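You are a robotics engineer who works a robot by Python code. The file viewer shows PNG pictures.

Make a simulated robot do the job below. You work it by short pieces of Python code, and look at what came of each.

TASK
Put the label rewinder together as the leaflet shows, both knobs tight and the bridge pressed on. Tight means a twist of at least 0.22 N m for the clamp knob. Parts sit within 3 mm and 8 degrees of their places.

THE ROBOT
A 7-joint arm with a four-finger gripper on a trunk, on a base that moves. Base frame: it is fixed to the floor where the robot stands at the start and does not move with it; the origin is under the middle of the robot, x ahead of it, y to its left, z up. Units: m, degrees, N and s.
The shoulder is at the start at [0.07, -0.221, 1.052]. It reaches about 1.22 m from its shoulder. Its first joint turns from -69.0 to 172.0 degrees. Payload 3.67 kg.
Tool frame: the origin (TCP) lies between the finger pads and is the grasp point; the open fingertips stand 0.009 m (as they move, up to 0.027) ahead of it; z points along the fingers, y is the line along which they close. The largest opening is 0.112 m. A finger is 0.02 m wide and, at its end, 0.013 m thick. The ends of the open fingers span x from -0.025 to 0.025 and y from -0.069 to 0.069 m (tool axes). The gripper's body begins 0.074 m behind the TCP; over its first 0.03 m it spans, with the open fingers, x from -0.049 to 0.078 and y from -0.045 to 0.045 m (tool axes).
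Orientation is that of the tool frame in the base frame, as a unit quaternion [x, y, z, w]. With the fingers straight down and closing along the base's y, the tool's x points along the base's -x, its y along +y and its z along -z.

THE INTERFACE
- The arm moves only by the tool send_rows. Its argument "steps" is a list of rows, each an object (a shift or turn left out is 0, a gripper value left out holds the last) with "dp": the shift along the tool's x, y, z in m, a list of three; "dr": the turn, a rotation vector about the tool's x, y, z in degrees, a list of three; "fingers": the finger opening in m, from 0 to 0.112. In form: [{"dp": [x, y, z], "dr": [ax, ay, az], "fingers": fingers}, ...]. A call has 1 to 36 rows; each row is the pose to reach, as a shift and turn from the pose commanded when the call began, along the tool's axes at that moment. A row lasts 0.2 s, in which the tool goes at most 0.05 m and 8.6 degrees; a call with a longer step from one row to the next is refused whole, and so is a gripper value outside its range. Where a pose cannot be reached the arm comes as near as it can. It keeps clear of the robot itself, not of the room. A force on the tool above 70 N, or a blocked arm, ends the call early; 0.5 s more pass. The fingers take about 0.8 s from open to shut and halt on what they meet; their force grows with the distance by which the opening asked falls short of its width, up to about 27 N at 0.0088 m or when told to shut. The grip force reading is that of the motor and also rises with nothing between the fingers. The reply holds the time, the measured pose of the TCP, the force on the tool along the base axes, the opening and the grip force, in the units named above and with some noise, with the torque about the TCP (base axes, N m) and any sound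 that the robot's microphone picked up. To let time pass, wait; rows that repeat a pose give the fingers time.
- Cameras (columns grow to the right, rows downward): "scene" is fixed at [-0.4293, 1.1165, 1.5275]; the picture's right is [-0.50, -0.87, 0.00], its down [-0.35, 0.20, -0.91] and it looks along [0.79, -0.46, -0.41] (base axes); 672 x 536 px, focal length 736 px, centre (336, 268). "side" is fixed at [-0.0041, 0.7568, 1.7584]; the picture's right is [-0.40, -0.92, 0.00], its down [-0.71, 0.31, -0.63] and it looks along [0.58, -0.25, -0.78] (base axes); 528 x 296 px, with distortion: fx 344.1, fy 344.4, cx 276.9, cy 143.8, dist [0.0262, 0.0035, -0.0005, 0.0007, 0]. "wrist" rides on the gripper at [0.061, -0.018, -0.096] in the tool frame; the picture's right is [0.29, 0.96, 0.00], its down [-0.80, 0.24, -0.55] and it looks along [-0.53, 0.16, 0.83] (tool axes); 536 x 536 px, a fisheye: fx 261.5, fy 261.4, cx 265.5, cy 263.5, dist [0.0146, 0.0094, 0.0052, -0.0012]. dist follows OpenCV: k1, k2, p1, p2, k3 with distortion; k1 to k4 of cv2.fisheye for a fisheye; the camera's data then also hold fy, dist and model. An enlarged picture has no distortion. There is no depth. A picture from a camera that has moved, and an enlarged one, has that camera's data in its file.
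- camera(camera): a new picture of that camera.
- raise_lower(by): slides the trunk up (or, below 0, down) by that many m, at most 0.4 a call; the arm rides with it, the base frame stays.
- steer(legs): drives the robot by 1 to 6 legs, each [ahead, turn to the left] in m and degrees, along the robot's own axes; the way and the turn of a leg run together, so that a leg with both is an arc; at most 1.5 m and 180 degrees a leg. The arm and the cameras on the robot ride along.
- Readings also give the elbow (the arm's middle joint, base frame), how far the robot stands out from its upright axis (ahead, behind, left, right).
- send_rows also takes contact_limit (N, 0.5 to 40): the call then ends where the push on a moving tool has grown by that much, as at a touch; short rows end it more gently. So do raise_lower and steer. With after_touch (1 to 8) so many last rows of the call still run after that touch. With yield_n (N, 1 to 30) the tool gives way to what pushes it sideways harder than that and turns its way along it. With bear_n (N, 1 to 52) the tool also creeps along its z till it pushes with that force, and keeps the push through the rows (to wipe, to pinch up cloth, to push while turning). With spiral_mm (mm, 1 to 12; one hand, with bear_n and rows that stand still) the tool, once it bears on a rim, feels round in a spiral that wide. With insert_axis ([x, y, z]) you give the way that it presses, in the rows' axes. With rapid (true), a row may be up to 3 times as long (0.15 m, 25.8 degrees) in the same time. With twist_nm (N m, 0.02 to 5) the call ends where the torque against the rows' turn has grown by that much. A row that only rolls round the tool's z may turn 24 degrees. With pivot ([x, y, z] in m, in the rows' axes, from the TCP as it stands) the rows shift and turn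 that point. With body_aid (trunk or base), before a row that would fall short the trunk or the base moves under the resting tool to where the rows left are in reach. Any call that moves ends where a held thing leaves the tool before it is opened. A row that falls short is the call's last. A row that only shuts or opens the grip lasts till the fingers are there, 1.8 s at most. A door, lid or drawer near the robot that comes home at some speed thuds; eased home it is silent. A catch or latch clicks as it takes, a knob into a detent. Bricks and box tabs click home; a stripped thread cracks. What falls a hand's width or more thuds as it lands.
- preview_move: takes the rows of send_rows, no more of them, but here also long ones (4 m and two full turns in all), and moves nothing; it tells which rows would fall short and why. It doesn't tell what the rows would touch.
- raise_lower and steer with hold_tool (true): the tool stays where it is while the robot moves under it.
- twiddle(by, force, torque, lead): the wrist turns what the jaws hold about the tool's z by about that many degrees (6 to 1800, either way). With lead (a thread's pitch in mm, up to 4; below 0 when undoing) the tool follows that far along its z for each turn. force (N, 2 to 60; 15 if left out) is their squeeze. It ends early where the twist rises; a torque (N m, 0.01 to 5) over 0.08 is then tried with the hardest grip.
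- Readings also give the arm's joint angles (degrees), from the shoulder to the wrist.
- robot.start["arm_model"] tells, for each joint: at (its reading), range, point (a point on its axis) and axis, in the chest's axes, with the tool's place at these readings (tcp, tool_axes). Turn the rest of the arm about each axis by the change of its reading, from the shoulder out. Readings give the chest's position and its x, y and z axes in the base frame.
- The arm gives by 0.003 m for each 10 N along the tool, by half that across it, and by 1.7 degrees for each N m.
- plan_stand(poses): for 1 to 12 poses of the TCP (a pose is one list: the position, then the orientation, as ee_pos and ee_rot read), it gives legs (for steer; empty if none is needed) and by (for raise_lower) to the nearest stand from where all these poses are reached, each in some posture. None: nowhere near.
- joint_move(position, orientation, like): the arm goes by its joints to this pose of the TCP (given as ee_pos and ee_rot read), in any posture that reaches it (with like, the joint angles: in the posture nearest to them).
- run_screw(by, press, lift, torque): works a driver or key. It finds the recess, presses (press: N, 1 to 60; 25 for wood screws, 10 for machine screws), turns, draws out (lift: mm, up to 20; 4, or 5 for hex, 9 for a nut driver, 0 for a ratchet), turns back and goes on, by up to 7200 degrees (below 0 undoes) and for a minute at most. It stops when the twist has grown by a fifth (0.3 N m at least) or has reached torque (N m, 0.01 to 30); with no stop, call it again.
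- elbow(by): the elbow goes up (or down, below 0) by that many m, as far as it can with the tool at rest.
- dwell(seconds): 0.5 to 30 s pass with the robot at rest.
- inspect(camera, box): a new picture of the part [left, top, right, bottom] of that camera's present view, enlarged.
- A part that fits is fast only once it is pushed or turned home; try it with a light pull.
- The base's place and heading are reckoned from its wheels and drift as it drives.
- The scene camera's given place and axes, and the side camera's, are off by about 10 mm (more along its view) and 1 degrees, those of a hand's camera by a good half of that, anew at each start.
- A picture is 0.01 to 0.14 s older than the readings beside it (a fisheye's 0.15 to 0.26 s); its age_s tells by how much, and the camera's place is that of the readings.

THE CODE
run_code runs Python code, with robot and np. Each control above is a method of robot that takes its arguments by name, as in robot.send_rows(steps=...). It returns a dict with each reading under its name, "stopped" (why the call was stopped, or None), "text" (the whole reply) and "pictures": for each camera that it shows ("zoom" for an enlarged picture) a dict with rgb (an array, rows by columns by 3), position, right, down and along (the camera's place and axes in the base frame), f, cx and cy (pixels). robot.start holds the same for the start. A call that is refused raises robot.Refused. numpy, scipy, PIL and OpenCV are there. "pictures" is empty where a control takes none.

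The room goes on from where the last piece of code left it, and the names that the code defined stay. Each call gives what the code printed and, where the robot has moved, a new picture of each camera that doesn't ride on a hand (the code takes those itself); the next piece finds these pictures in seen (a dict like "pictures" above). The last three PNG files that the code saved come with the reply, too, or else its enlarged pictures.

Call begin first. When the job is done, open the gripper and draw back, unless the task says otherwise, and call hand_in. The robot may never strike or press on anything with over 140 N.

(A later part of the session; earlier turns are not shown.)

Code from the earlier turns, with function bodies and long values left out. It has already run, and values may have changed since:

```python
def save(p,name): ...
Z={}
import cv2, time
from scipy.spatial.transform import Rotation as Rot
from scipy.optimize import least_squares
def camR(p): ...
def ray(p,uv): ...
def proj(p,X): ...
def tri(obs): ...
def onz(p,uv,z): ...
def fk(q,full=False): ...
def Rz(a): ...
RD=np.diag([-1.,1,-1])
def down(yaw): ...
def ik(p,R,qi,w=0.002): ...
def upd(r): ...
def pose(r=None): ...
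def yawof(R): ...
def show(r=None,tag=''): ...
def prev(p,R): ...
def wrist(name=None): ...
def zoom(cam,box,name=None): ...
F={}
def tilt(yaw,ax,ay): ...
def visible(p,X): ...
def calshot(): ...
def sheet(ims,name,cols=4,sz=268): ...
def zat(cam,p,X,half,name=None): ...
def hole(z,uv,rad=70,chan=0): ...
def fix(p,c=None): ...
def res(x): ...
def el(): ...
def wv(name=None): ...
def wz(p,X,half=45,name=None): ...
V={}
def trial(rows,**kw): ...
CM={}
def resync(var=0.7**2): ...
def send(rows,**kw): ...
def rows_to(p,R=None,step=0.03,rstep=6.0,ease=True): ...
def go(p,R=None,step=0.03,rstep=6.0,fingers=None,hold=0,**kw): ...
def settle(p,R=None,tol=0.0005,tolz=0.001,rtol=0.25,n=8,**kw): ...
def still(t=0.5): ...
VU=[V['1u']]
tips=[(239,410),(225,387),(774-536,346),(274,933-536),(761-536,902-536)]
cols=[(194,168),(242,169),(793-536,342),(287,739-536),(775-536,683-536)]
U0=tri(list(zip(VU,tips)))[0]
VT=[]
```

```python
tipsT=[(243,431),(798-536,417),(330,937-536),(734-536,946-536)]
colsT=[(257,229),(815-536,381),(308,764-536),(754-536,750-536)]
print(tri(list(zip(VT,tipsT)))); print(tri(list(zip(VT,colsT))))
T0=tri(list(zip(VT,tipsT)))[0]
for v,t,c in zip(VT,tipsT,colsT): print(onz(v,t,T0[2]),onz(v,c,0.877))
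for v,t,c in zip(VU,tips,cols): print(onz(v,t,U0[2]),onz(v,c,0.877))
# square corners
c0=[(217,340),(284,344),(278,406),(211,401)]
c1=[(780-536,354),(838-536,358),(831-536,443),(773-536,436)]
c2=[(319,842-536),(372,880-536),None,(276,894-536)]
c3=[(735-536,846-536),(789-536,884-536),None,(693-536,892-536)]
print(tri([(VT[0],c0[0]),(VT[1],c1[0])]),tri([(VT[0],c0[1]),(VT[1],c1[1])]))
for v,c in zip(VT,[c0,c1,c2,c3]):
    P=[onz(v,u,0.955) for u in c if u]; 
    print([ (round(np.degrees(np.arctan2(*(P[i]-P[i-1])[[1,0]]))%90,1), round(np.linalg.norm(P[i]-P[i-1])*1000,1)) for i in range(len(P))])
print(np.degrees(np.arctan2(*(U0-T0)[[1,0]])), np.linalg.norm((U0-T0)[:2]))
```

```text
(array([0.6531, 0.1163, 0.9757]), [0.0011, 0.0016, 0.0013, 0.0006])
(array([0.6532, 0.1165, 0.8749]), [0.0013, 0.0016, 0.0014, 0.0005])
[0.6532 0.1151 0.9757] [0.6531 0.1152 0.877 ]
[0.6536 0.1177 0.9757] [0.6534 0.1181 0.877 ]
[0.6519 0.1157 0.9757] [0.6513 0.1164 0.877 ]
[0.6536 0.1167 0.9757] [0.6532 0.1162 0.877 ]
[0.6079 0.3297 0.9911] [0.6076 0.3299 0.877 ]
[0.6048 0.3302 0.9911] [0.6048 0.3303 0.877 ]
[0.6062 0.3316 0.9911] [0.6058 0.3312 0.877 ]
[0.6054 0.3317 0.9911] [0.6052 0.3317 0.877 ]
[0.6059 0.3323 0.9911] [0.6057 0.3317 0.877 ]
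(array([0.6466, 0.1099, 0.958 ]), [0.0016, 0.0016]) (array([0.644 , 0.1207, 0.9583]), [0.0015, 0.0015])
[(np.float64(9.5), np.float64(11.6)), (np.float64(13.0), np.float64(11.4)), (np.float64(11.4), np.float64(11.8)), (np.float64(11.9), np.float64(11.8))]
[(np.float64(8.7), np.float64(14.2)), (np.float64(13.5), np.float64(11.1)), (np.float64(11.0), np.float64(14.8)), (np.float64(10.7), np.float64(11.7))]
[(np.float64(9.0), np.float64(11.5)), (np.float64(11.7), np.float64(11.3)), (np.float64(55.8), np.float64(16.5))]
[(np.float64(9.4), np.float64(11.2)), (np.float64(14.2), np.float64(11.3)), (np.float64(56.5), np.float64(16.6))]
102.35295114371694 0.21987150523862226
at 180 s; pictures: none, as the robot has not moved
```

```python
P=np.array([0.653,0.116,1.04])
go(P,0,hold=1); still()
w=wv(); box=[215,150,305,240]
ref=fix(zoom('wrist',box,'a.png'))
def gray(z): return cv2.GaussianBlur(cv2.cvtColor(z['rgb'],cv2.COLOR_RGB2GRAY).astype(np.float32),(0,0),1.2)
def match(ref,uv,z,h=35):
    u,v=int(round(uv[0])),int(round(uv[1])); t=gray(ref)[v-h:v+h+1,u-h:u+h+1]
    m=cv2.matchTemplate(gray(z),t,cv2.TM_CCOEFF_NORMED); _,mx,_,(x,y)=cv2.minMaxLoc(m)
    dx=0.5*(m[y,x-1]-m[y,x+1])/(m[y,x-1]-2*m[y,x]+m[y,x+1]); dy=0.5*(m[y-1,x]-m[y+1,x])/(m[y-1,x]-2*m[y,x]+m[y+1,x])
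    return np.array([x+dx+h+uv[0]-u,y+dy+h+uv[1]-v]),mx
uv0=proj(ref,T0); print(uv0)
for d in [(0,0,0),(0.02,0,0),(-0.02,0,0),(0,0.02,0),(0,-0.02,0),(0,0,0.02),(0,0,-0.015),(0,0,0.02),(0,0,0.002),(0,0,0.002),(0.02,0,0),(-0.02,0,0),(0,0.02,0),(0,-0.02,0)]:
    go(P+d,None); go(P,None,hold=1); still()
    z=fix(zoom('wrist',box)); uv,mx=match(ref,uv0,z)
    print(d,'meas err',((pose()[0]-P)*1000).round(1),'tip est',((onz(z,uv,T0[2])-T0)*1000).round(1),round(mx,2),pose()[1][:2,2])
save(ref,'a.png')
```

```text
[267.5505 407.8357]
(0, 0, 0) meas err [-0.6 -0.3 -0.1] tip est [ 0.  -0.1  0. ] 1.0 [-0.002 -0.   ]
(0.02, 0, 0) meas err [-0.3 -0.6  0.5] tip est [ 0.8 -0.1  0. ] 0.99 [-0.002 -0.   ]
(-0.02, 0, 0) meas err [ 0.1  0.5 -0.4] tip est [ 2.1 -1.7  0. ] 1.0 [-0.002 -0.   ]
(0, 0.02, 0) meas err [-0.4  1.2  0.7] tip est [ 1.1 -1.9  0. ] 1.0 [-0.002 -0.   ]
(0, -0.02, 0) meas err [ 0.7 -1.5 -0.1] tip est [ 1.3 -1.3  0. ] 0.99 [-0.002  0.002]
(0, 0, 0.02) meas err [ 1.7 -0.4  1.1] tip est [ 0.6 -1.2  0. ] 0.99 [-0.002  0.002]
(0, 0, -0.015) meas err [-2.4 -0.4  0.1] tip est [ 0.3 -1.7  0. ] 0.99 [-0.002 -0.   ]
(0, 0, 0.02) meas err [-0.3  1.6  0.6] tip est [ 1.4 -2.5  0. ] 1.0 [-0.002  0.002]
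(0, 0, 0.002) meas err [0.5 0.3 1.8] tip est [ 1.6 -1.4  0. ] 1.0 [-0.002  0.002]
(0, 0, 0.002) meas err [-1.5  1.   1.8] tip est [ 0.9 -1.2  0. ] 1.0 [-0.002 -0.   ]
(0.02, 0, 0) meas err [ 1.2 -0.8 -0.8] tip est [ 0.3 -1.3  0. ] 1.0 [-0.002 -0.   ]
(-0.02, 0, 0) meas err [ 0.8 -0.5  0.3] tip est [ 1.  -1.2  0. ] 1.0 [-0.002  0.002]
(0, 0.02, 0) meas err [0.8 0.3 1. ] tip est [1.2 0.3 0. ] 0.99 [-0.002 -0.   ]
(0, -0.02, 0) meas err [-2.1 -1.   1.4] tip est [-0.  -0.9  0. ] 0.99 [-0.002 -0.   ]
at 220 s; pictures: scene, side, a.png
```

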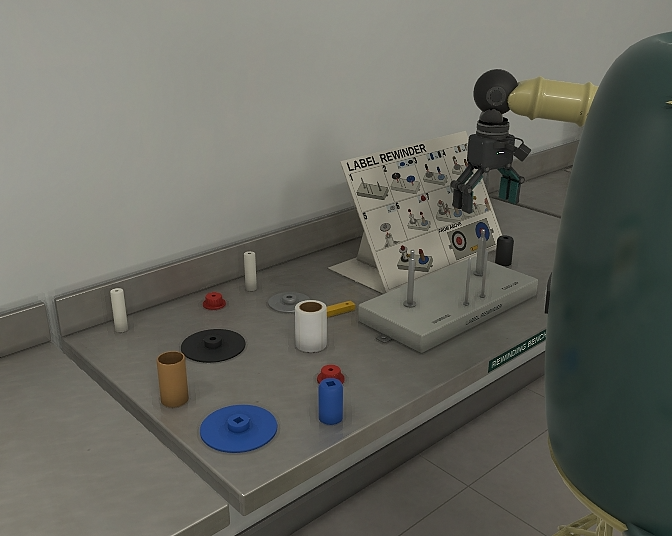

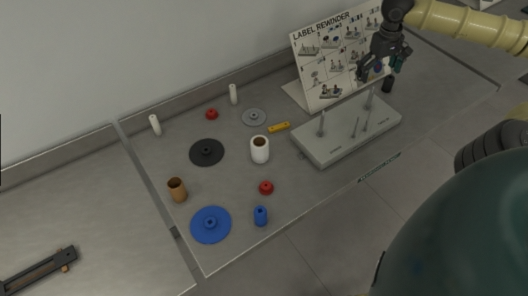

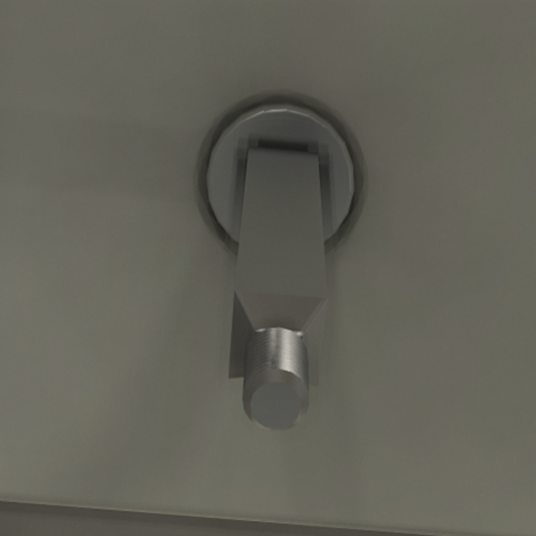

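```python
T0=np.array([0.6534,0.1162,0.976]); U0=np.array([0.606,0.331,0.991])
# scene camera correction from known points
pts=[(Z['d'],(210,136),U0),(Z['d'],(201,314),[0.606,0.331,0.876]),(Z['d'],(447,67),T0),(Z['a'],(557,194),F['knob1']),(Z['b'],(469,221),F['knob2']),(Z['c'],(135,108),F['grey'])]
def rs(c): return np.concatenate([(proj(fix(z,c),X)-uv)*736/z['f'] for z,uv,X in pts]+[c[:3]*5])
s=least_squares(rs,np.zeros(6),x_scale=1e-3); SC=s.x; print(SC,s.fun.round(2))
E={}
for n,z,uv,h in [('kfl','a',(212,103),0.851),('bfl','a',(288,341),0.851),('bhub','a',(557,235),0.90),('core','a',(90,160),0.912),('roll','c',(220,146),0.912),('r1','b',(86,202),0.915),('r2','b',(610,54),0.915),('khub','d',(523,93),0.90),('p1','d',(404,162),0.976),('p2','d',(459,139),0.976)]:
    E[n]=onz(fix(Z[z],SC),uv,h); print(n,E[n])
go((0.64,0.13,1.08),0); go((0.62,0.45,1.08),0); el()
r=go((0.70,0.69,1.0),0); el()
```

```text
[ 0.0073 -0.0046 -0.0024 -0.0026  0.0054 -0.0048] [ 0.34 -0.27  0.15  0.57 -0.37 -0.22 -0.2  -0.03  0.18 -0.05 -0.1   0.    0.04 -0.02 -0.01]
kfl [0.712  0.7026 0.851 ]
bfl [0.4542 0.7618 0.851 ]
bhub [0.4066 0.6252 0.9   ]
core [0.5832 0.821  0.912 ]
roll [0.6315 0.5384 0.912 ]
r1 [0.8666 0.8314 0.915 ]
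r2 [0.9099 0.5366 0.915 ]
khub [ 0.7359 -0.0324  0.9   ]
p1 [0.5486 0.2368 0.976 ]
p2 [0.5591 0.1869 0.976 ]
   elbow [0.5579, -0.0263, 1.3108] [107.6, 77.3, 73.8, 125.4, 93.8, 88.6, -93.0]
   elbow [0.647, 0.2223, 1.3064] [96.1, 48.4, 75.0, 97.3, 92.8, 79.2, -92.4]
at 227 s; pictures: scene, side
```

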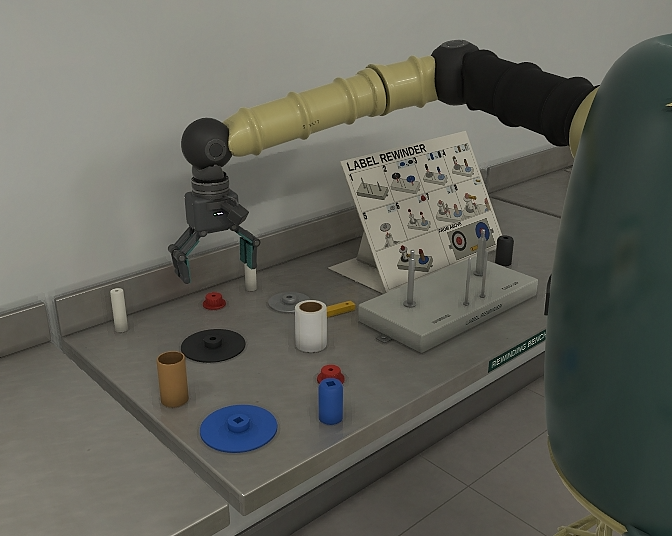

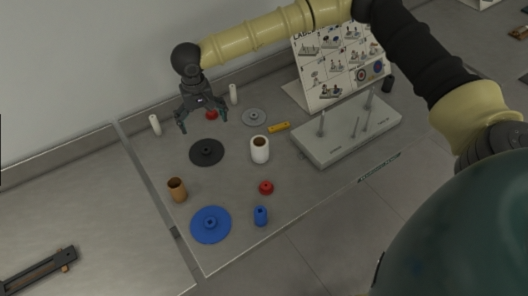

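```python
def bright(z,g=0.55):
    im=z['rgb'] if isinstance(z,dict) else z
    return (255*(im/255.)**g).astype(np.uint8)
def circ(c,r,z,n=72):
    a=np.linspace(0,2*np.pi,n+1); return np.c_[c[0]+r*np.cos(a),c[1]+r*np.sin(a),np.full(n+1,z)]
def draw(z,curves,g=0.7,col=(0,255,0)):
    im=bright(z,g).copy()
    for c in curves:
        for u in proj(z,c): cv2.circle(im,(int(round(u[0]*16)),int(round(u[1]*16))),12,col,-1,cv2.LINE_AA,4)
    return im
go((0.712,0.7026,0.93),0,hold=1); still(); w=wv(); A=[wz(w,E['kfl'],75),wz(w,E['kfl'],45)]
go((0.775,0.72,0.93),0,hold=1); still(); w=wv(); A+=[wz(w,E['kfl'],90),wz(w,E['kfl'],45)]
sheet([bright(a) for a in A],'a.png',2,536); el()
```

```text
elbow [0.6477, 0.2741, 1.2741] [90.5, 42.7, 74.3, 82.2, 92.6, 74.9, -101.5]
at 232 s; pictures: scene, side, a.png
```

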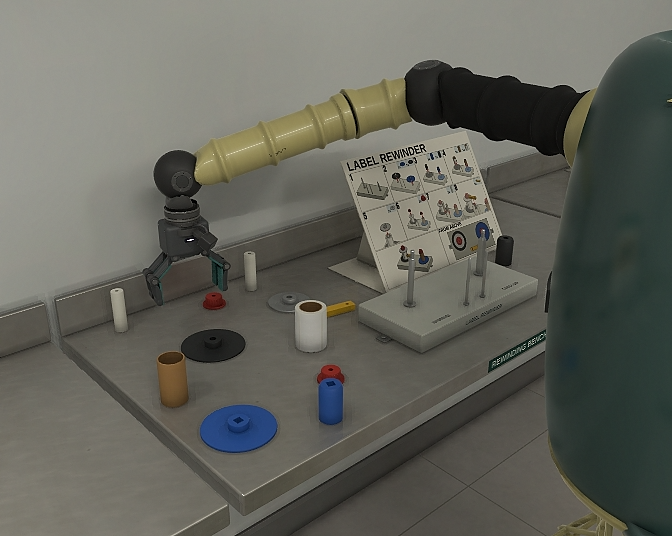

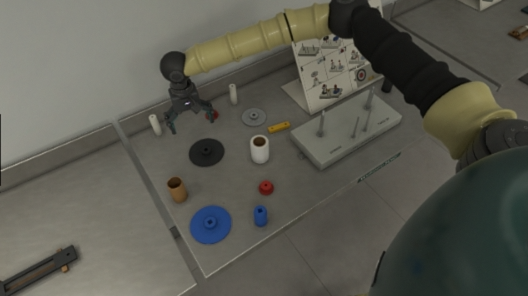

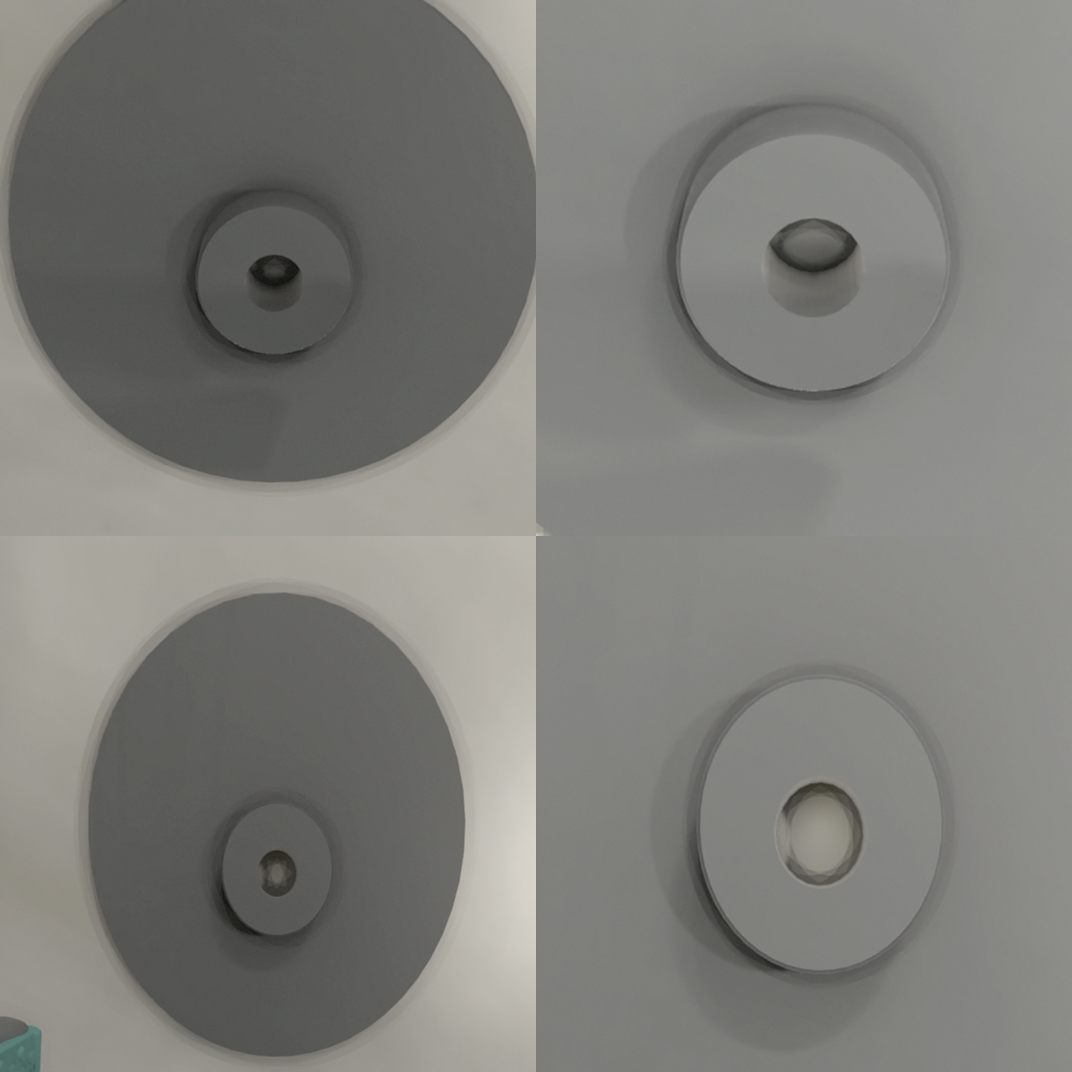

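```python
def fitc(z,uvs,h):
    P=onz(z,uvs,h)[:,:2]; c=np.linalg.lstsq(np.c_[2*P,np.ones(len(P))],(P**2).sum(1),rcond=None)[0]
    return c[:2],np.sqrt(c[2]+c[:2]@c[:2])
X,e=tri([(A[1],(812-536,268)),(A[3],(820-536,833-536))]); print(X,e)
h=X[2]
print('boss',fitc(A[1],[(681-536,264),(945-536,264),(813-536,134),(812-536,391)],h),fitc(A[3],[(701-536,826-536),(941-536,826-536),(821-536,678-536),(821-536,970-536)],h))
print('hole',fitc(A[1],[(763-536,268),(862-536,268),(812-536,218),(812-536,317)],h),fitc(A[3],[(776-536,833-536),(864-536,833-536),(820-536,782-536),(820-536,885-536)],h))
for hh in (0.830,0.834,0.838,0.842):
    print(hh,'disc',fitc(A[0],[(9,215),(273,482),(85,12),(465,40),(100,415),(450,415)],hh),fitc(A[2],[(89,825-536),(465,825-536),(276,593-536),(276,1056-536)],hh), 'boss foot',onz(A[1],(813-536,107),hh),'hole foot',onz(A[1],(812-536,271),hh))
print('hole top far',onz(A[1],(812-536,317),h),'boss top near',onz(A[1],(813-536,134),h))
```

```text
[0.7112 0.7039 0.8472] [0.0004, 0.0004]
boss (array([0.7114, 0.7037]), np.float64(0.01661544753208018)) (array([0.7111, 0.7044]), np.float64(0.01659500399108865))
hole (array([0.7114, 0.7036]), np.float64(0.006325293138430196)) (array([0.7113, 0.7043]), np.float64(0.0059899725539633))
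0.83 disc (array([0.7121, 0.7034]), np.float64(0.0621760463429258)) (array([0.711 , 0.7045]), np.float64(0.061874619129639076)) boss foot [0.6966 0.6991 0.83  ] hole foot [0.7177 0.7054 0.83  ]
0.834 disc (array([0.7109, 0.7031]), np.float64(0.06088699084100247)) (array([0.711 , 0.7045]), np.float64(0.06058914119762986)) boss foot [0.6956 0.6988 0.834 ] hole foot [0.7163 0.705  0.834 ]
0.838 disc (array([0.7096, 0.7027]), np.float64(0.059597935339077465)) (array([0.7111, 0.7045]), np.float64(0.059303663265615154)) boss foot [0.6947 0.6985 0.838 ] hole foot [0.7149 0.7046 0.838 ]
0.842 disc (array([0.7083, 0.7023]), np.float64(0.058308879837151606)) (array([0.7111, 0.7045]), np.float64(0.058018185333607024)) boss foot [0.6937 0.6983 0.842 ] hole foot [0.7135 0.7042 0.842 ]
hole top far [0.7175 0.7054 0.8472] boss top near [0.6954 0.6988 0.8472]
at 232 s; pictures: none, as the robot has not moved
```

```python
KF=np.array([0.7112,0.7040])
def grip(w,n=1):
    return send([{'fingers':w}]*n)
go((*KF,0.92),0); grip(0.044)
settle((*KF,0.885),0,tol=0.001); show()
r=go((*KF,0.85),None,step=0.002,contact_limit=4); print(r['text'])
w=wv('a.png'); z=wz(w,(*KF,0.847),70); save(bright(z),'b.png')
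```

```text
t 235.6 p [0.7106 0.7047 0.885 ] yaw 0.2 zax [-0.004 -0.   ] F [0.2, 0.1, -0.3] T [0.0, 0.0, 0.03] w 0.0441 gf 0.1 stop None
STOP stopped in row 13: the force on the tool changed by as much as was asked; the commanded pose now lies on the row's line, as far along as the tool got
time: 238.7
ee_pos: [0.7117, 0.7046, 0.8658]
ee_rot: [-0.002, 1.0, 0.0, -0.001]
ft_force: [0.5, 0.3, 1.3]
wrist_torque: [-0.06, 0.01, 0.03]
gripper_width: 0.0441
finger_force: 0.2
joint angles: [88.6, 44.4, 70.8, 91.0, 88.7, 69.9, -93.6]
elbow: [0.6478, 0.2581, 1.2536]
joints allow a turn about the tool's z of: [260.0, -70.0]
trunk travel left (down, up): [-0.724, 0.116]
robot x, y, heading: [-0.0653, 0.3905, 39.7]
stands out: [0.863, 0.28, 0.3, 0.655]
chest position: [-0.0674, 0.3908, 1.276]
chest axes: [[0.7695, 0.6387, -0.0001], [-0.6387, 0.7695, 0.0005], [0.0004, -0.0003, 1.0]]
stopped in row 13: the force on the tool changed by as much as was asked; the commanded pose now lies on the row's line, as far along as the tool got
at 239 s; pictures: scene, side, a.png, b.png
```

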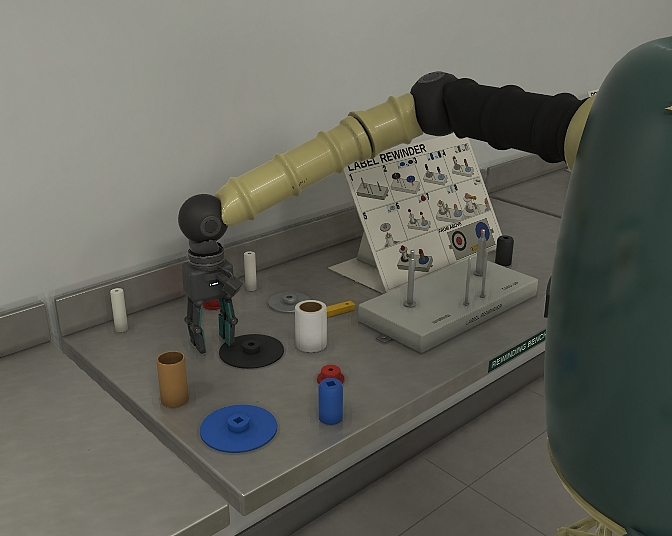

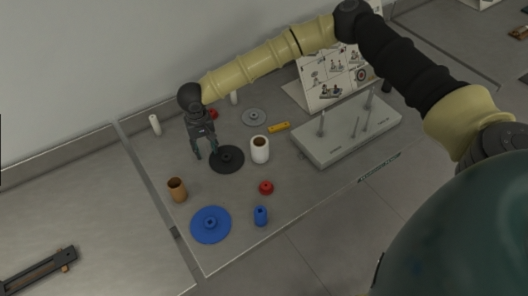

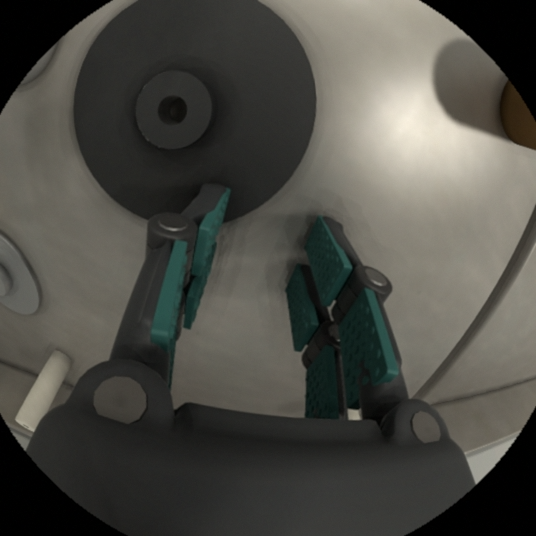

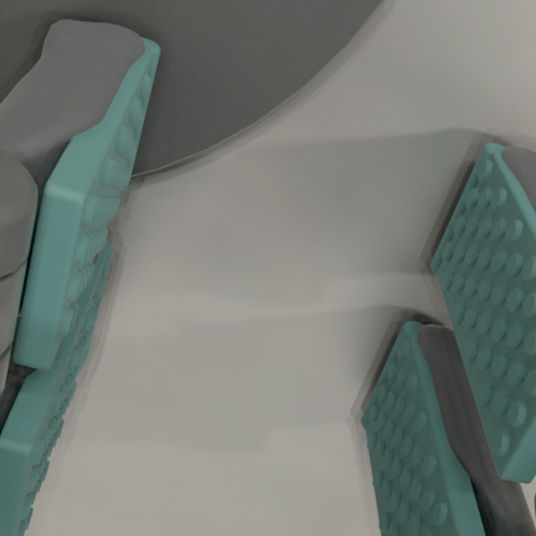

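```python
r=still(); print(r['text'])
sc=zoom('scene',[160,290,300,400],'a.png')
r=go((*KF,0.94),None,step=0.01); show()
still(); w=wv('b.png')
```

```text
time: 239.2
ee_pos: [0.7115, 0.7047, 0.8658]
ee_rot: [-0.003, 1.0, 0.0, -0.001]
ft_force: [1.0, 0.7, 1.6]
mean force: [0.75, 0.2, 1.32]
wrist_torque: [-0.01, 0.0, 0.02]
gripper_width: 0.0441
finger_force: 0.4
joint angles: [88.6, 44.4, 70.8, 91.0, 88.6, 69.9, -93.5]
elbow: [0.6478, 0.2581, 1.2536]
trunk travel left (down, up): [-0.724, 0.116]
robot x, y, heading: [-0.0653, 0.3905, 39.7]
stands out: [0.863, 0.28, 0.3, 0.655]
chest position: [-0.0673, 0.3908, 1.276]
chest axes: [[0.7695, 0.6386, -0.0002], [-0.6386, 0.7695, 0.0006], [0.0005, -0.0003, 1.0]]
 t 241.6 p [0.708  0.7039 0.9415] yaw 0.2 zax [-0.002 -0.   ] F [-0.5, 0.6, 0.1] T [-0.01, 0.0, -0.02] w 0.0441 gf 0.0 stop None
at 242 s; pictures: scene, side, a.png, b.png
```

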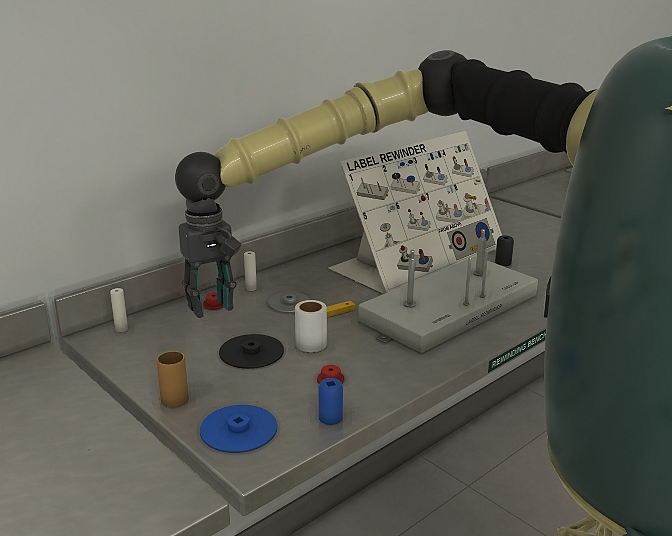

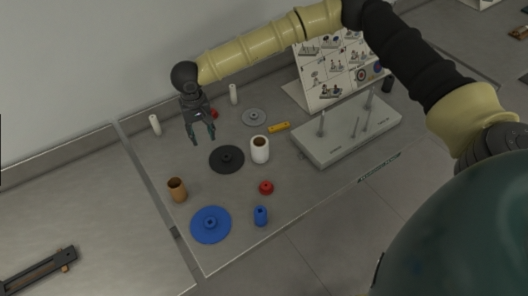

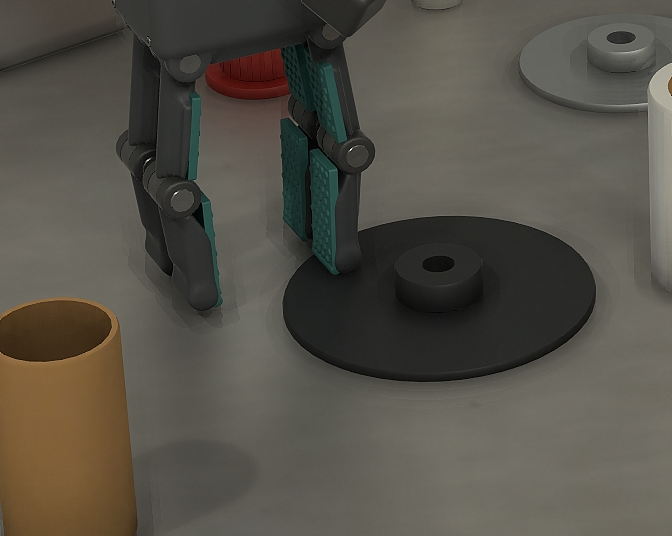

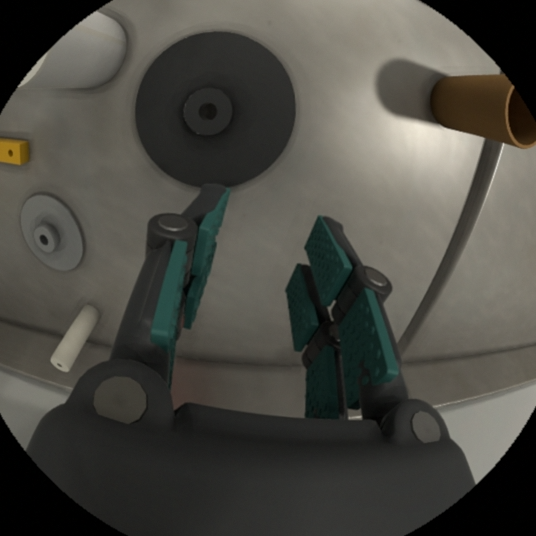

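```python
KF=onz(w,(207.5,111),0.8472)[:2]; print(KF)
go((*KF,0.94),0); settle((*KF,0.89),0,tol=0.001); still(); show()
w=wv('a.png'); z=wz(w,(*KF,0.8472),55)
save(draw(z,[circ(KF,0.0166,0.8472),circ(KF,0.0063,0.8472)],0.6),'b.png')
```

```text
[0.6566 0.6501]
 t 247.4 p [0.657  0.6506 0.8892] yaw -0.1 zax [ 0.002 -0.002] F [-0.8, -0.9, 0.5] T [0.0, 0.0, -0.03] w 0.0441 gf 0.1 stop None
at 247 s; pictures: scene, side, a.png, b.png
```

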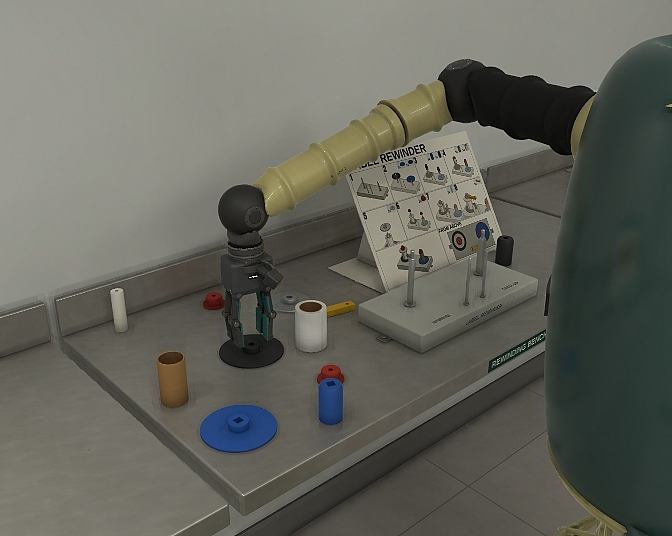

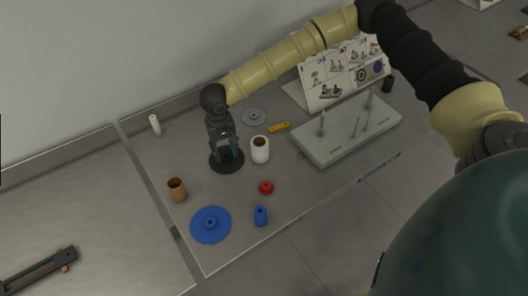

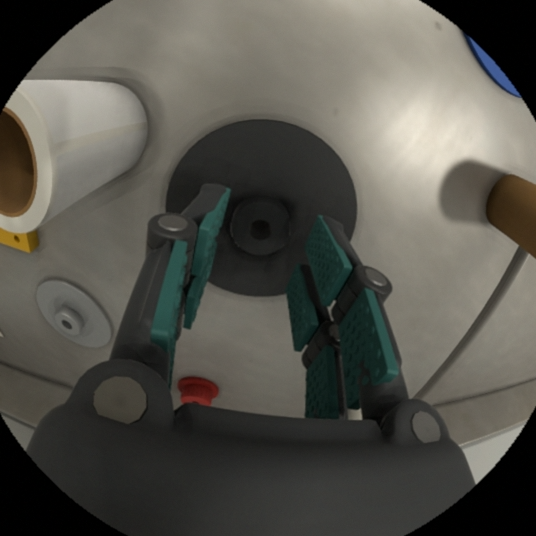

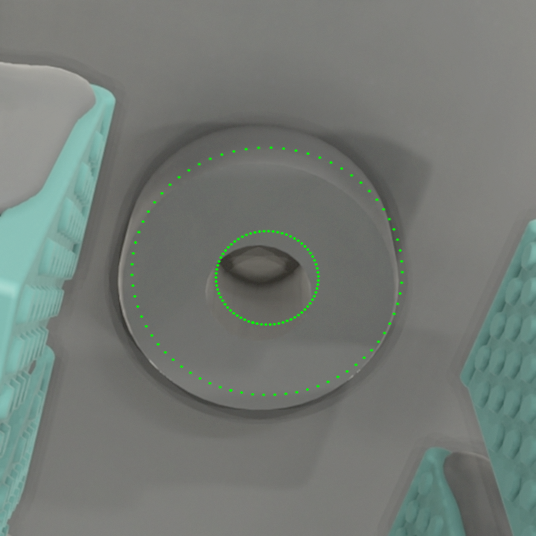

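```python
KF=onz(z,(258,293),0.850)[:2]; print(KF)
r=go((*KF,0.8685),None,step=0.004,contact_limit=5); show()
r=grip(0.0); show()
r=still(); show(); print(r.get('mean force'))
G0=pose()
r=go((*KF,0.93),None,step=0.012); show()
still(); w=wv('a.png'); z=wz(w,pose()[0]-[0,0,0.018],55); save(bright(z),'b.png')
sc=zoom('scene',[190,260,320,360],'c.png')
```

```text
[0.6575 0.6492]
 t 249.1 p [0.6576 0.6491 0.8671] yaw -0.1 zax [ 0.002 -0.002] F [0.3, -0.5, 1.4] T [-0.01, -0.05, 0.0] w 0.0441 gf 0.1 stop None
 t 250.2 p [0.6575 0.6493 0.8668] yaw 0.0 zax [0.002 0.   ] F [0.5, 0.0, -0.1] T [0.06, -0.03, 0.02] w 0.032 gf 26.5 stop None
 t 250.7 p [0.6576 0.6492 0.8667] yaw -0.1 zax [ 0.002 -0.   ] F [-0.8, 1.2, -0.1] T [0.07, 0.02, -0.01] w 0.032 gf 26.4 stop None
[-0.1, 0.16, 0.38]
 t 252.7 p [0.6576 0.6504 0.9304] yaw -0.1 zax [ 0.002 -0.002] F [-1.1, 0.2, 0.2] T [-0.02, -0.03, 0.01] w 0.032 gf 26.8 stop None
at 253 s; pictures: scene, side, a.png, b.png, c.png
```

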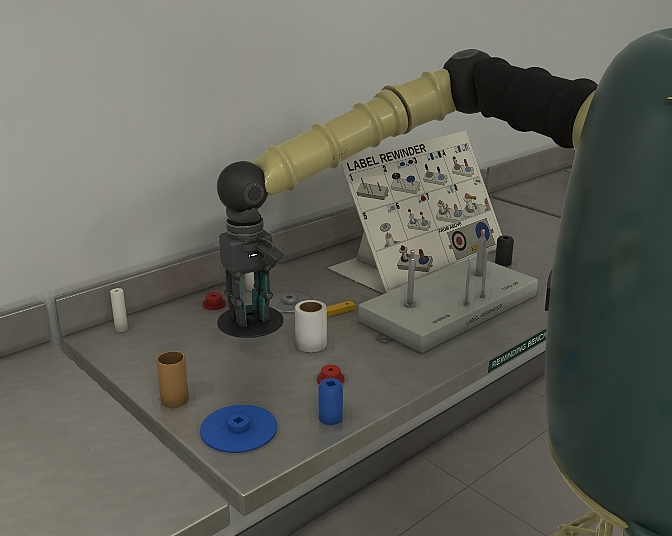

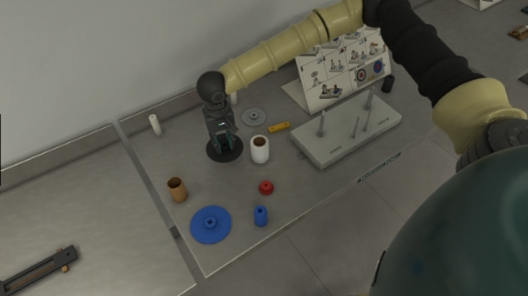

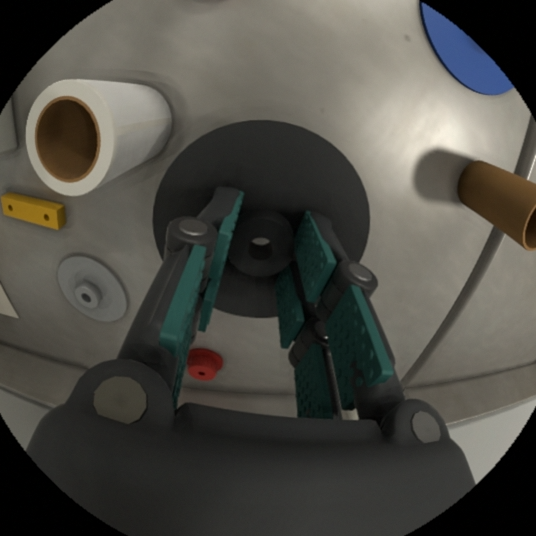

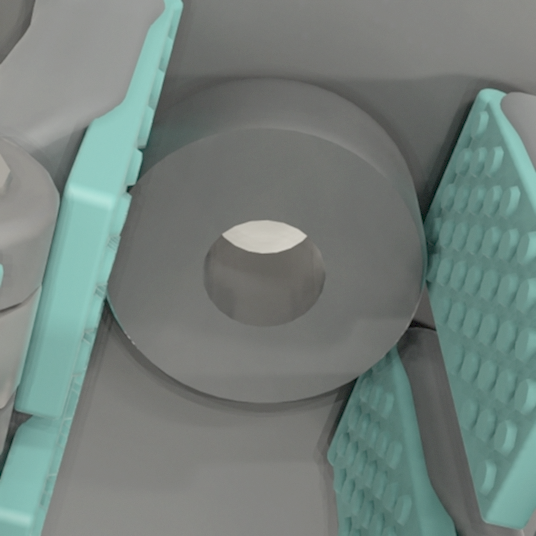

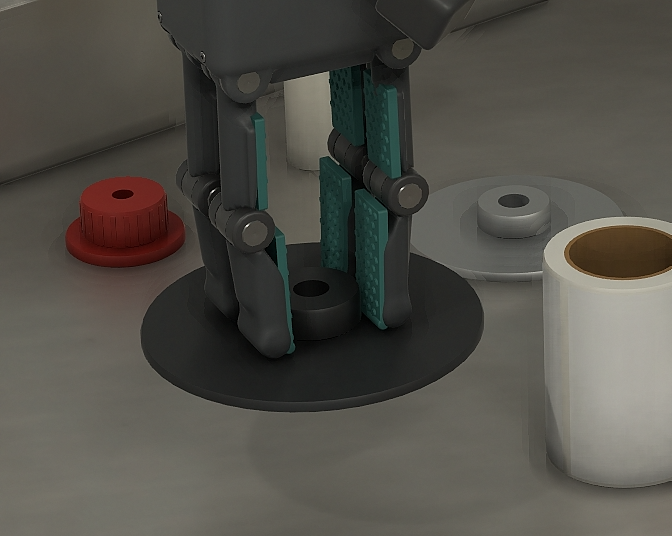

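```python
def intool(z,X): p,R=z['pose']; return R.T@(np.array(X)-p)
for dz in (0.014,0.017,0.020):
    h=z['pose'][0][2]-dz
    c,rr=fitc(z,[(267,128),(265,402),(108,290),(425,272),(150,370),(385,360),(370,165),(160,163)],h); c2,r2=fitc(z,[(204,274),(325,272),(265,220),(265,326)],h)
    print(dz,intool(z,(*c,h)),rr,intool(z,(*c2,h)),r2)
r=go((*KF,1.07),None); 
r=go((U0[0],U0[1],1.07),0); el()
settle((U0[0],U0[1],1.036),0,tol=0.0007); still(); show()
sc=zoom('scene',[370,205,460,295],'a.png')
sd=zoom('side',[295,85,350,140],'b.png')
```

```text
0.014 [ 0.0017 -0.0008  0.014 ] 0.0160798492667574 [ 0.002  -0.0009  0.014 ] 0.0061234049485516095
0.017 [ 0.     -0.0004  0.017 ] 0.016530567539475165 [ 0.0004 -0.0004  0.017 ] 0.006295044026497551
0.02 [-0.0017  0.0001  0.02  ] 0.01698128581216691 [-0.0013  0.0001  0.02  ] 0.006466683104425397
   elbow [0.4697, -0.1318, 1.2769] [109.5, 93.2, 72.1, 131.1, 90.1, 91.9, -102.2]
 t 262.7 p [0.606  0.3316 1.036 ] yaw -0.1 zax [ 0.002 -0.002] F [0.0, -1.4, -0.5] T [0.0, 0.04, 0.02] w 0.032 gf 26.5 stop None
at 263 s; pictures: scene, side, a.png, b.png
```

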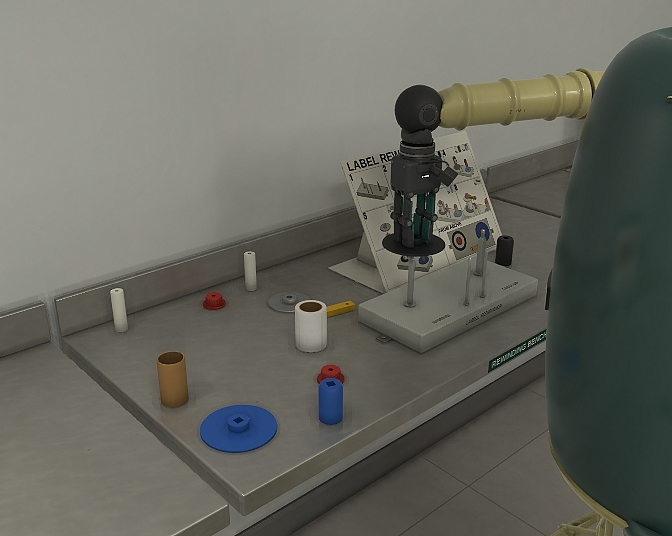

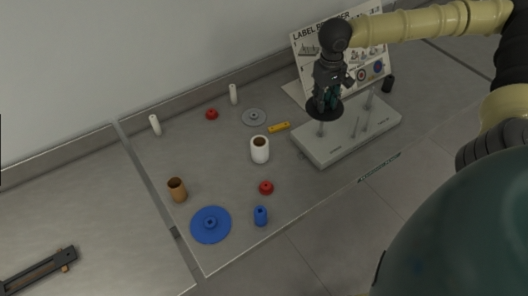

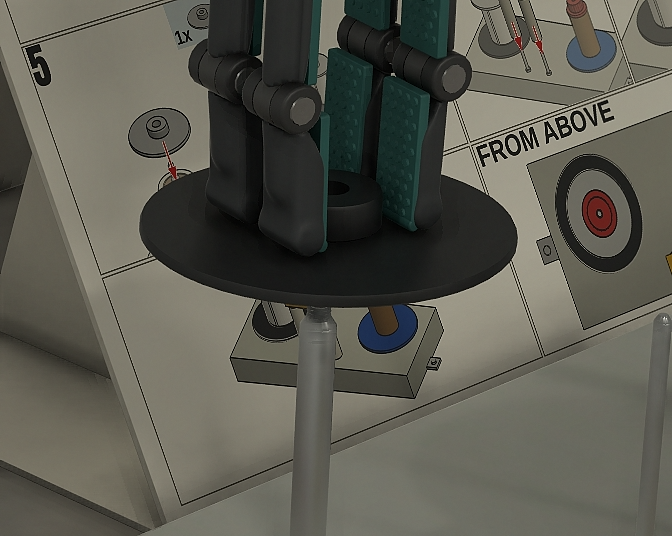

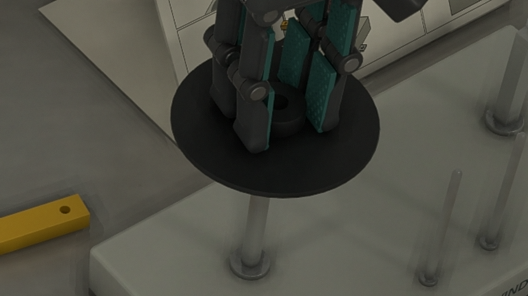

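```python
r=go((U0[0],U0[1],1.010),None,step=0.002,contact_limit=4); show()
r=still(); print(r['mean force'])
w=wv(); z=wz(w,pose()[0]-[0,0,0.018],45); save(bright(z),'b.png')
```

```text
t 265.8 p [0.6061 0.3306 1.0101] yaw -0.1 zax [ 0.002 -0.002] F [0.0, -0.2, 0.2] T [0.0, -0.03, 0.01] w 0.032 gf 26.5 stop None
[0.09, -0.56, -0.82]
at 266 s; pictures: scene, side, b.png
```

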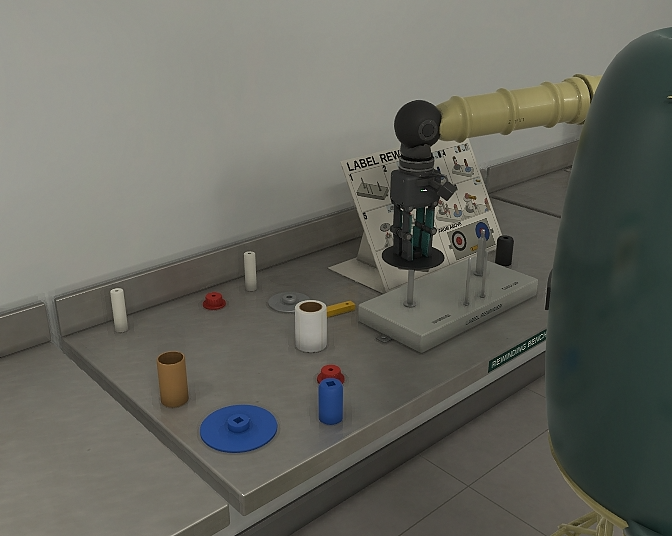

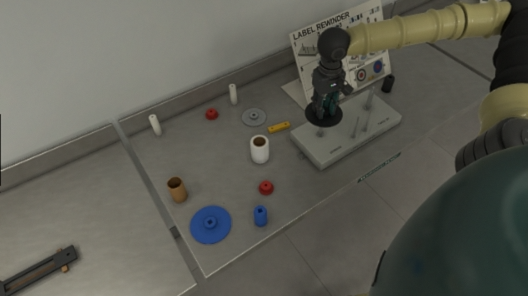

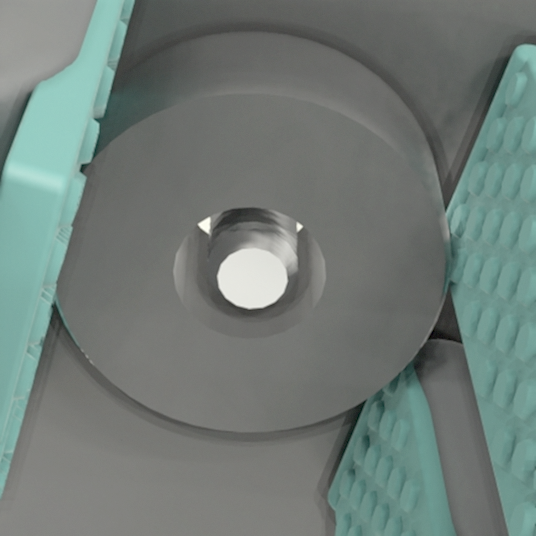

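```python
r=go((U0[0],U0[1],0.985),None,step=0.003,contact_limit=8,yield_n=3); show()
r=still(); print(r['mean force'])
if not r['stopped'] and pose()[0][2]<0.988:
    p=pose()[0]
    r=go((p[0],p[1],0.926),None,step=0.004,contact_limit=8,yield_n=3); show()
    r=still(); print(r['mean force'])
sc=zoom('scene',[365,225,455,315],'a.png'); w=wv('b.png')
```

```text
t 268.4 p [0.6075 0.3315 0.9862] yaw -0.1 zax [ 0.002 -0.002] F [0.3, -0.2, -0.7] T [-0.02, 0.0, -0.01] w 0.032 gf 27.1 stop None
[0.93, -0.01, -0.62]
 t 272.5 p [0.6081 0.3324 0.9249] yaw -0.1 zax [ 0.002 -0.002] F [-0.9, -0.4, -1.7] T [0.0, 0.0, 0.03] w 0.032 gf 26.9 stop None
[-0.23, -0.13, -1.01]
at 273 s; pictures: scene, side, a.png, b.png
```

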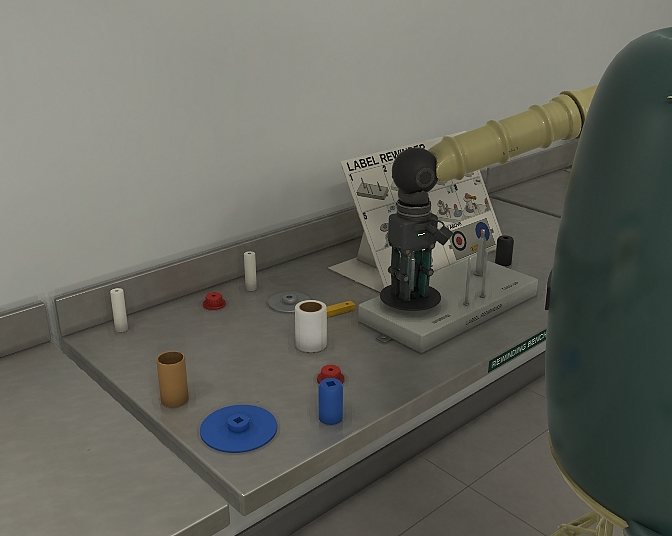

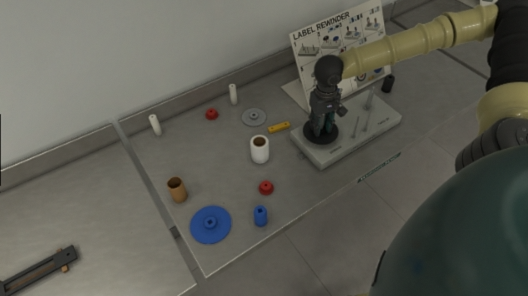

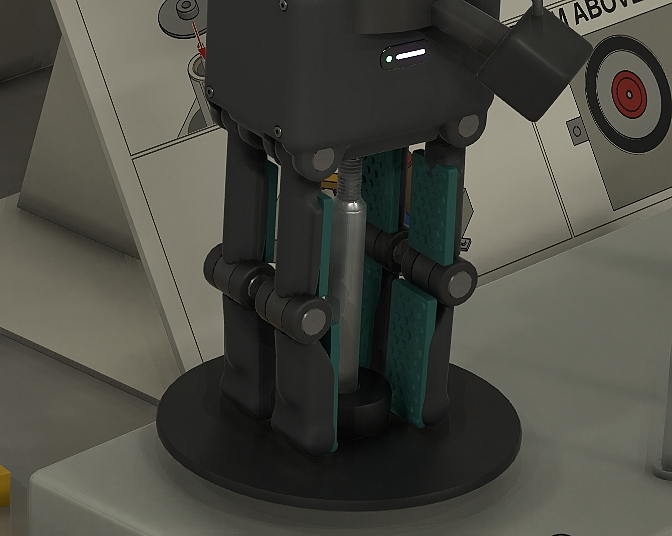

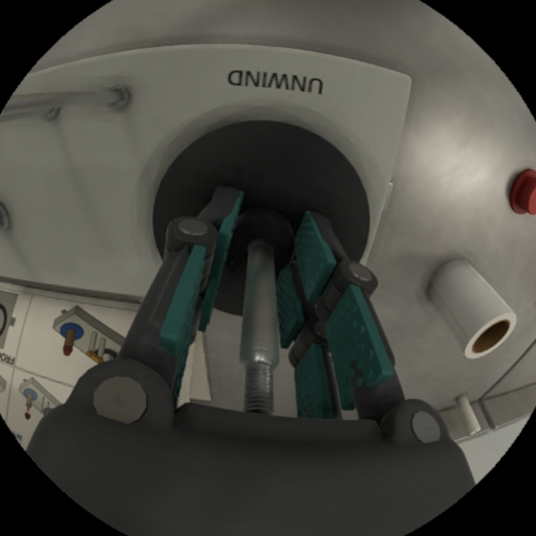

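```python
p=pose()[0]
r=go((p[0],p[1],0.908),None,step=0.001,contact_limit=3); show()
r=still(); print(r['mean force'])
p=pose()[0]
r=grip(0.05); print(r['text'][-200:])
r=go((p[0],p[1],1.05),None,step=0.015); show()
still(); sc=zoom('scene',[365,235,455,325],'a.png'); w=wv(); z=wz(w,(*U0[:2],0.92),70)
save(draw(z,[circ(U0,0.0166,0.893),circ(U0,0.06,0.881),circ(U0,0.003,0.992)],0.6),'b.png')
```

```text
STOP stopped in row 10: the force on the tool changed by as much as was asked; the commanded pose now lies on the row's line, as far along as the tool got
 t 275.6 p [0.6077 0.3307 0.9174] yaw -0.1 zax [ 0.002 -0.002] F [0.8, 0.3, -1.4] T [0.01, -0.04, -0.05] w 0.032 gf 26.6 stop stopped in row 10: the force on the tool changed by as much as was asked; the commanded pose now lies on the row's line, as far along as the tool got
[1.21, -0.24, -1.07]
ading: [-0.0653, 0.3905, 39.7]
stands out: [0.543, 0.28, 0.3, 0.825]
chest position: [-0.0657, 0.3892, 1.285]
chest axes: [[0.7695, 0.6387, -0.0002], [-0.6387, 0.7695, 0.0007], [0.0006, -0.0004, 1.0]]
 t 279.3 p [0.6099 0.3309 1.05  ] yaw -0.1 zax [ 0.002 -0.   ] F [-1.0, 0.3, -0.5] T [-0.01, 0.01, 0.02] w 0.0499 gf 0.0 stop None
at 280 s; pictures: scene, side, a.png, b.png
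```

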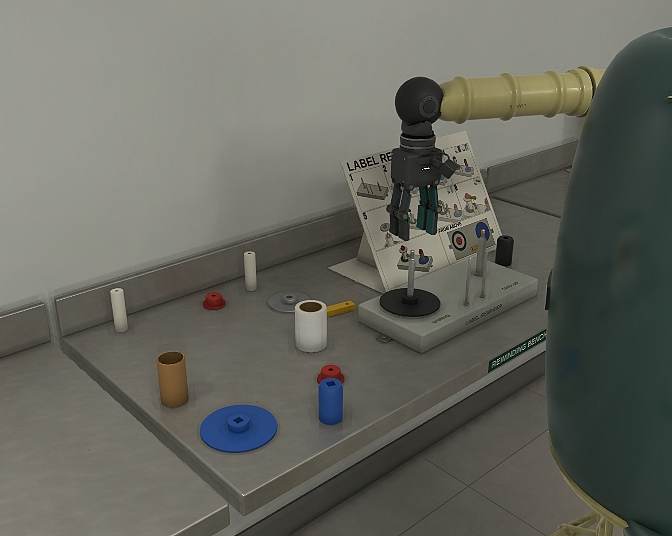

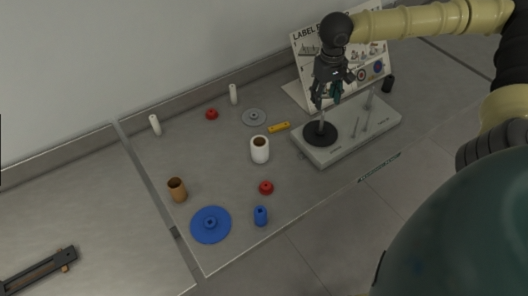

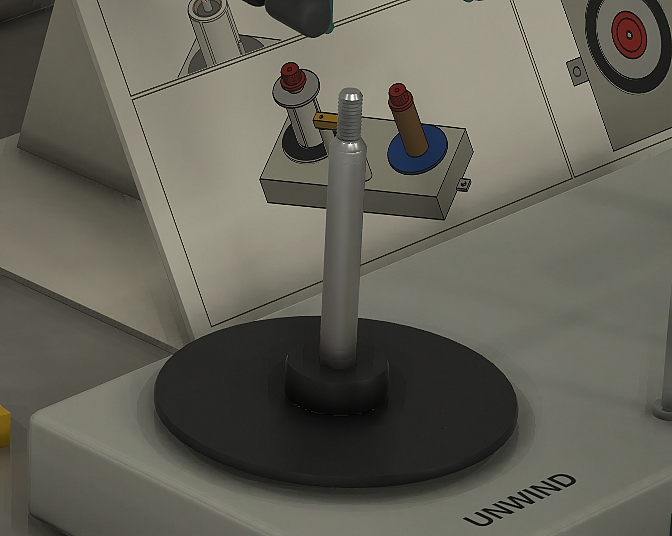

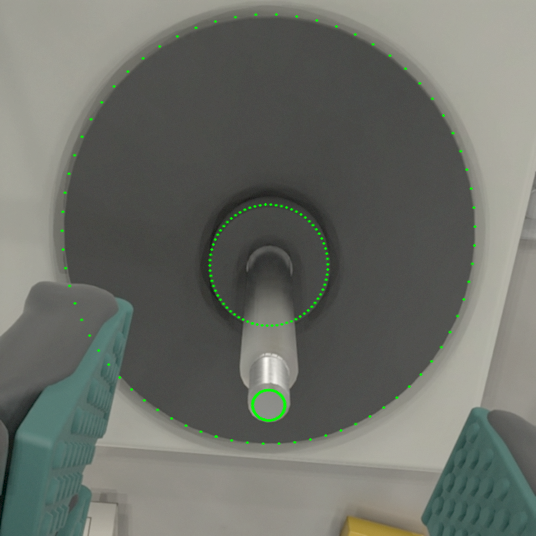

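```python
U0=np.array([0.6068,0.3312,0.992])
go((0.55,0.55,1.06),0); go((0.455,0.762,0.99),0); el()
go((0.455,0.762,0.93),0,hold=1); still(); w=wv(); A=[wz(w,E['bfl'],45)]
go((0.505,0.765,0.96),0,hold=1); still(); w=wv(); A+=[wz(w,E['bfl'],45)]
sheet([bright(a,0.7) for a in A],'a.png',2,536); el()
```

```text
elbow [0.6406, 0.3377, 1.3411] [99.0, 35.3, 71.1, 115.2, 90.9, 74.7, -61.7]
   elbow [0.6443, 0.3271, 1.3256] [97.2, 36.6, 69.4, 110.3, 89.8, 72.8, -67.7]
at 289 s; pictures: scene, side, a.png
```

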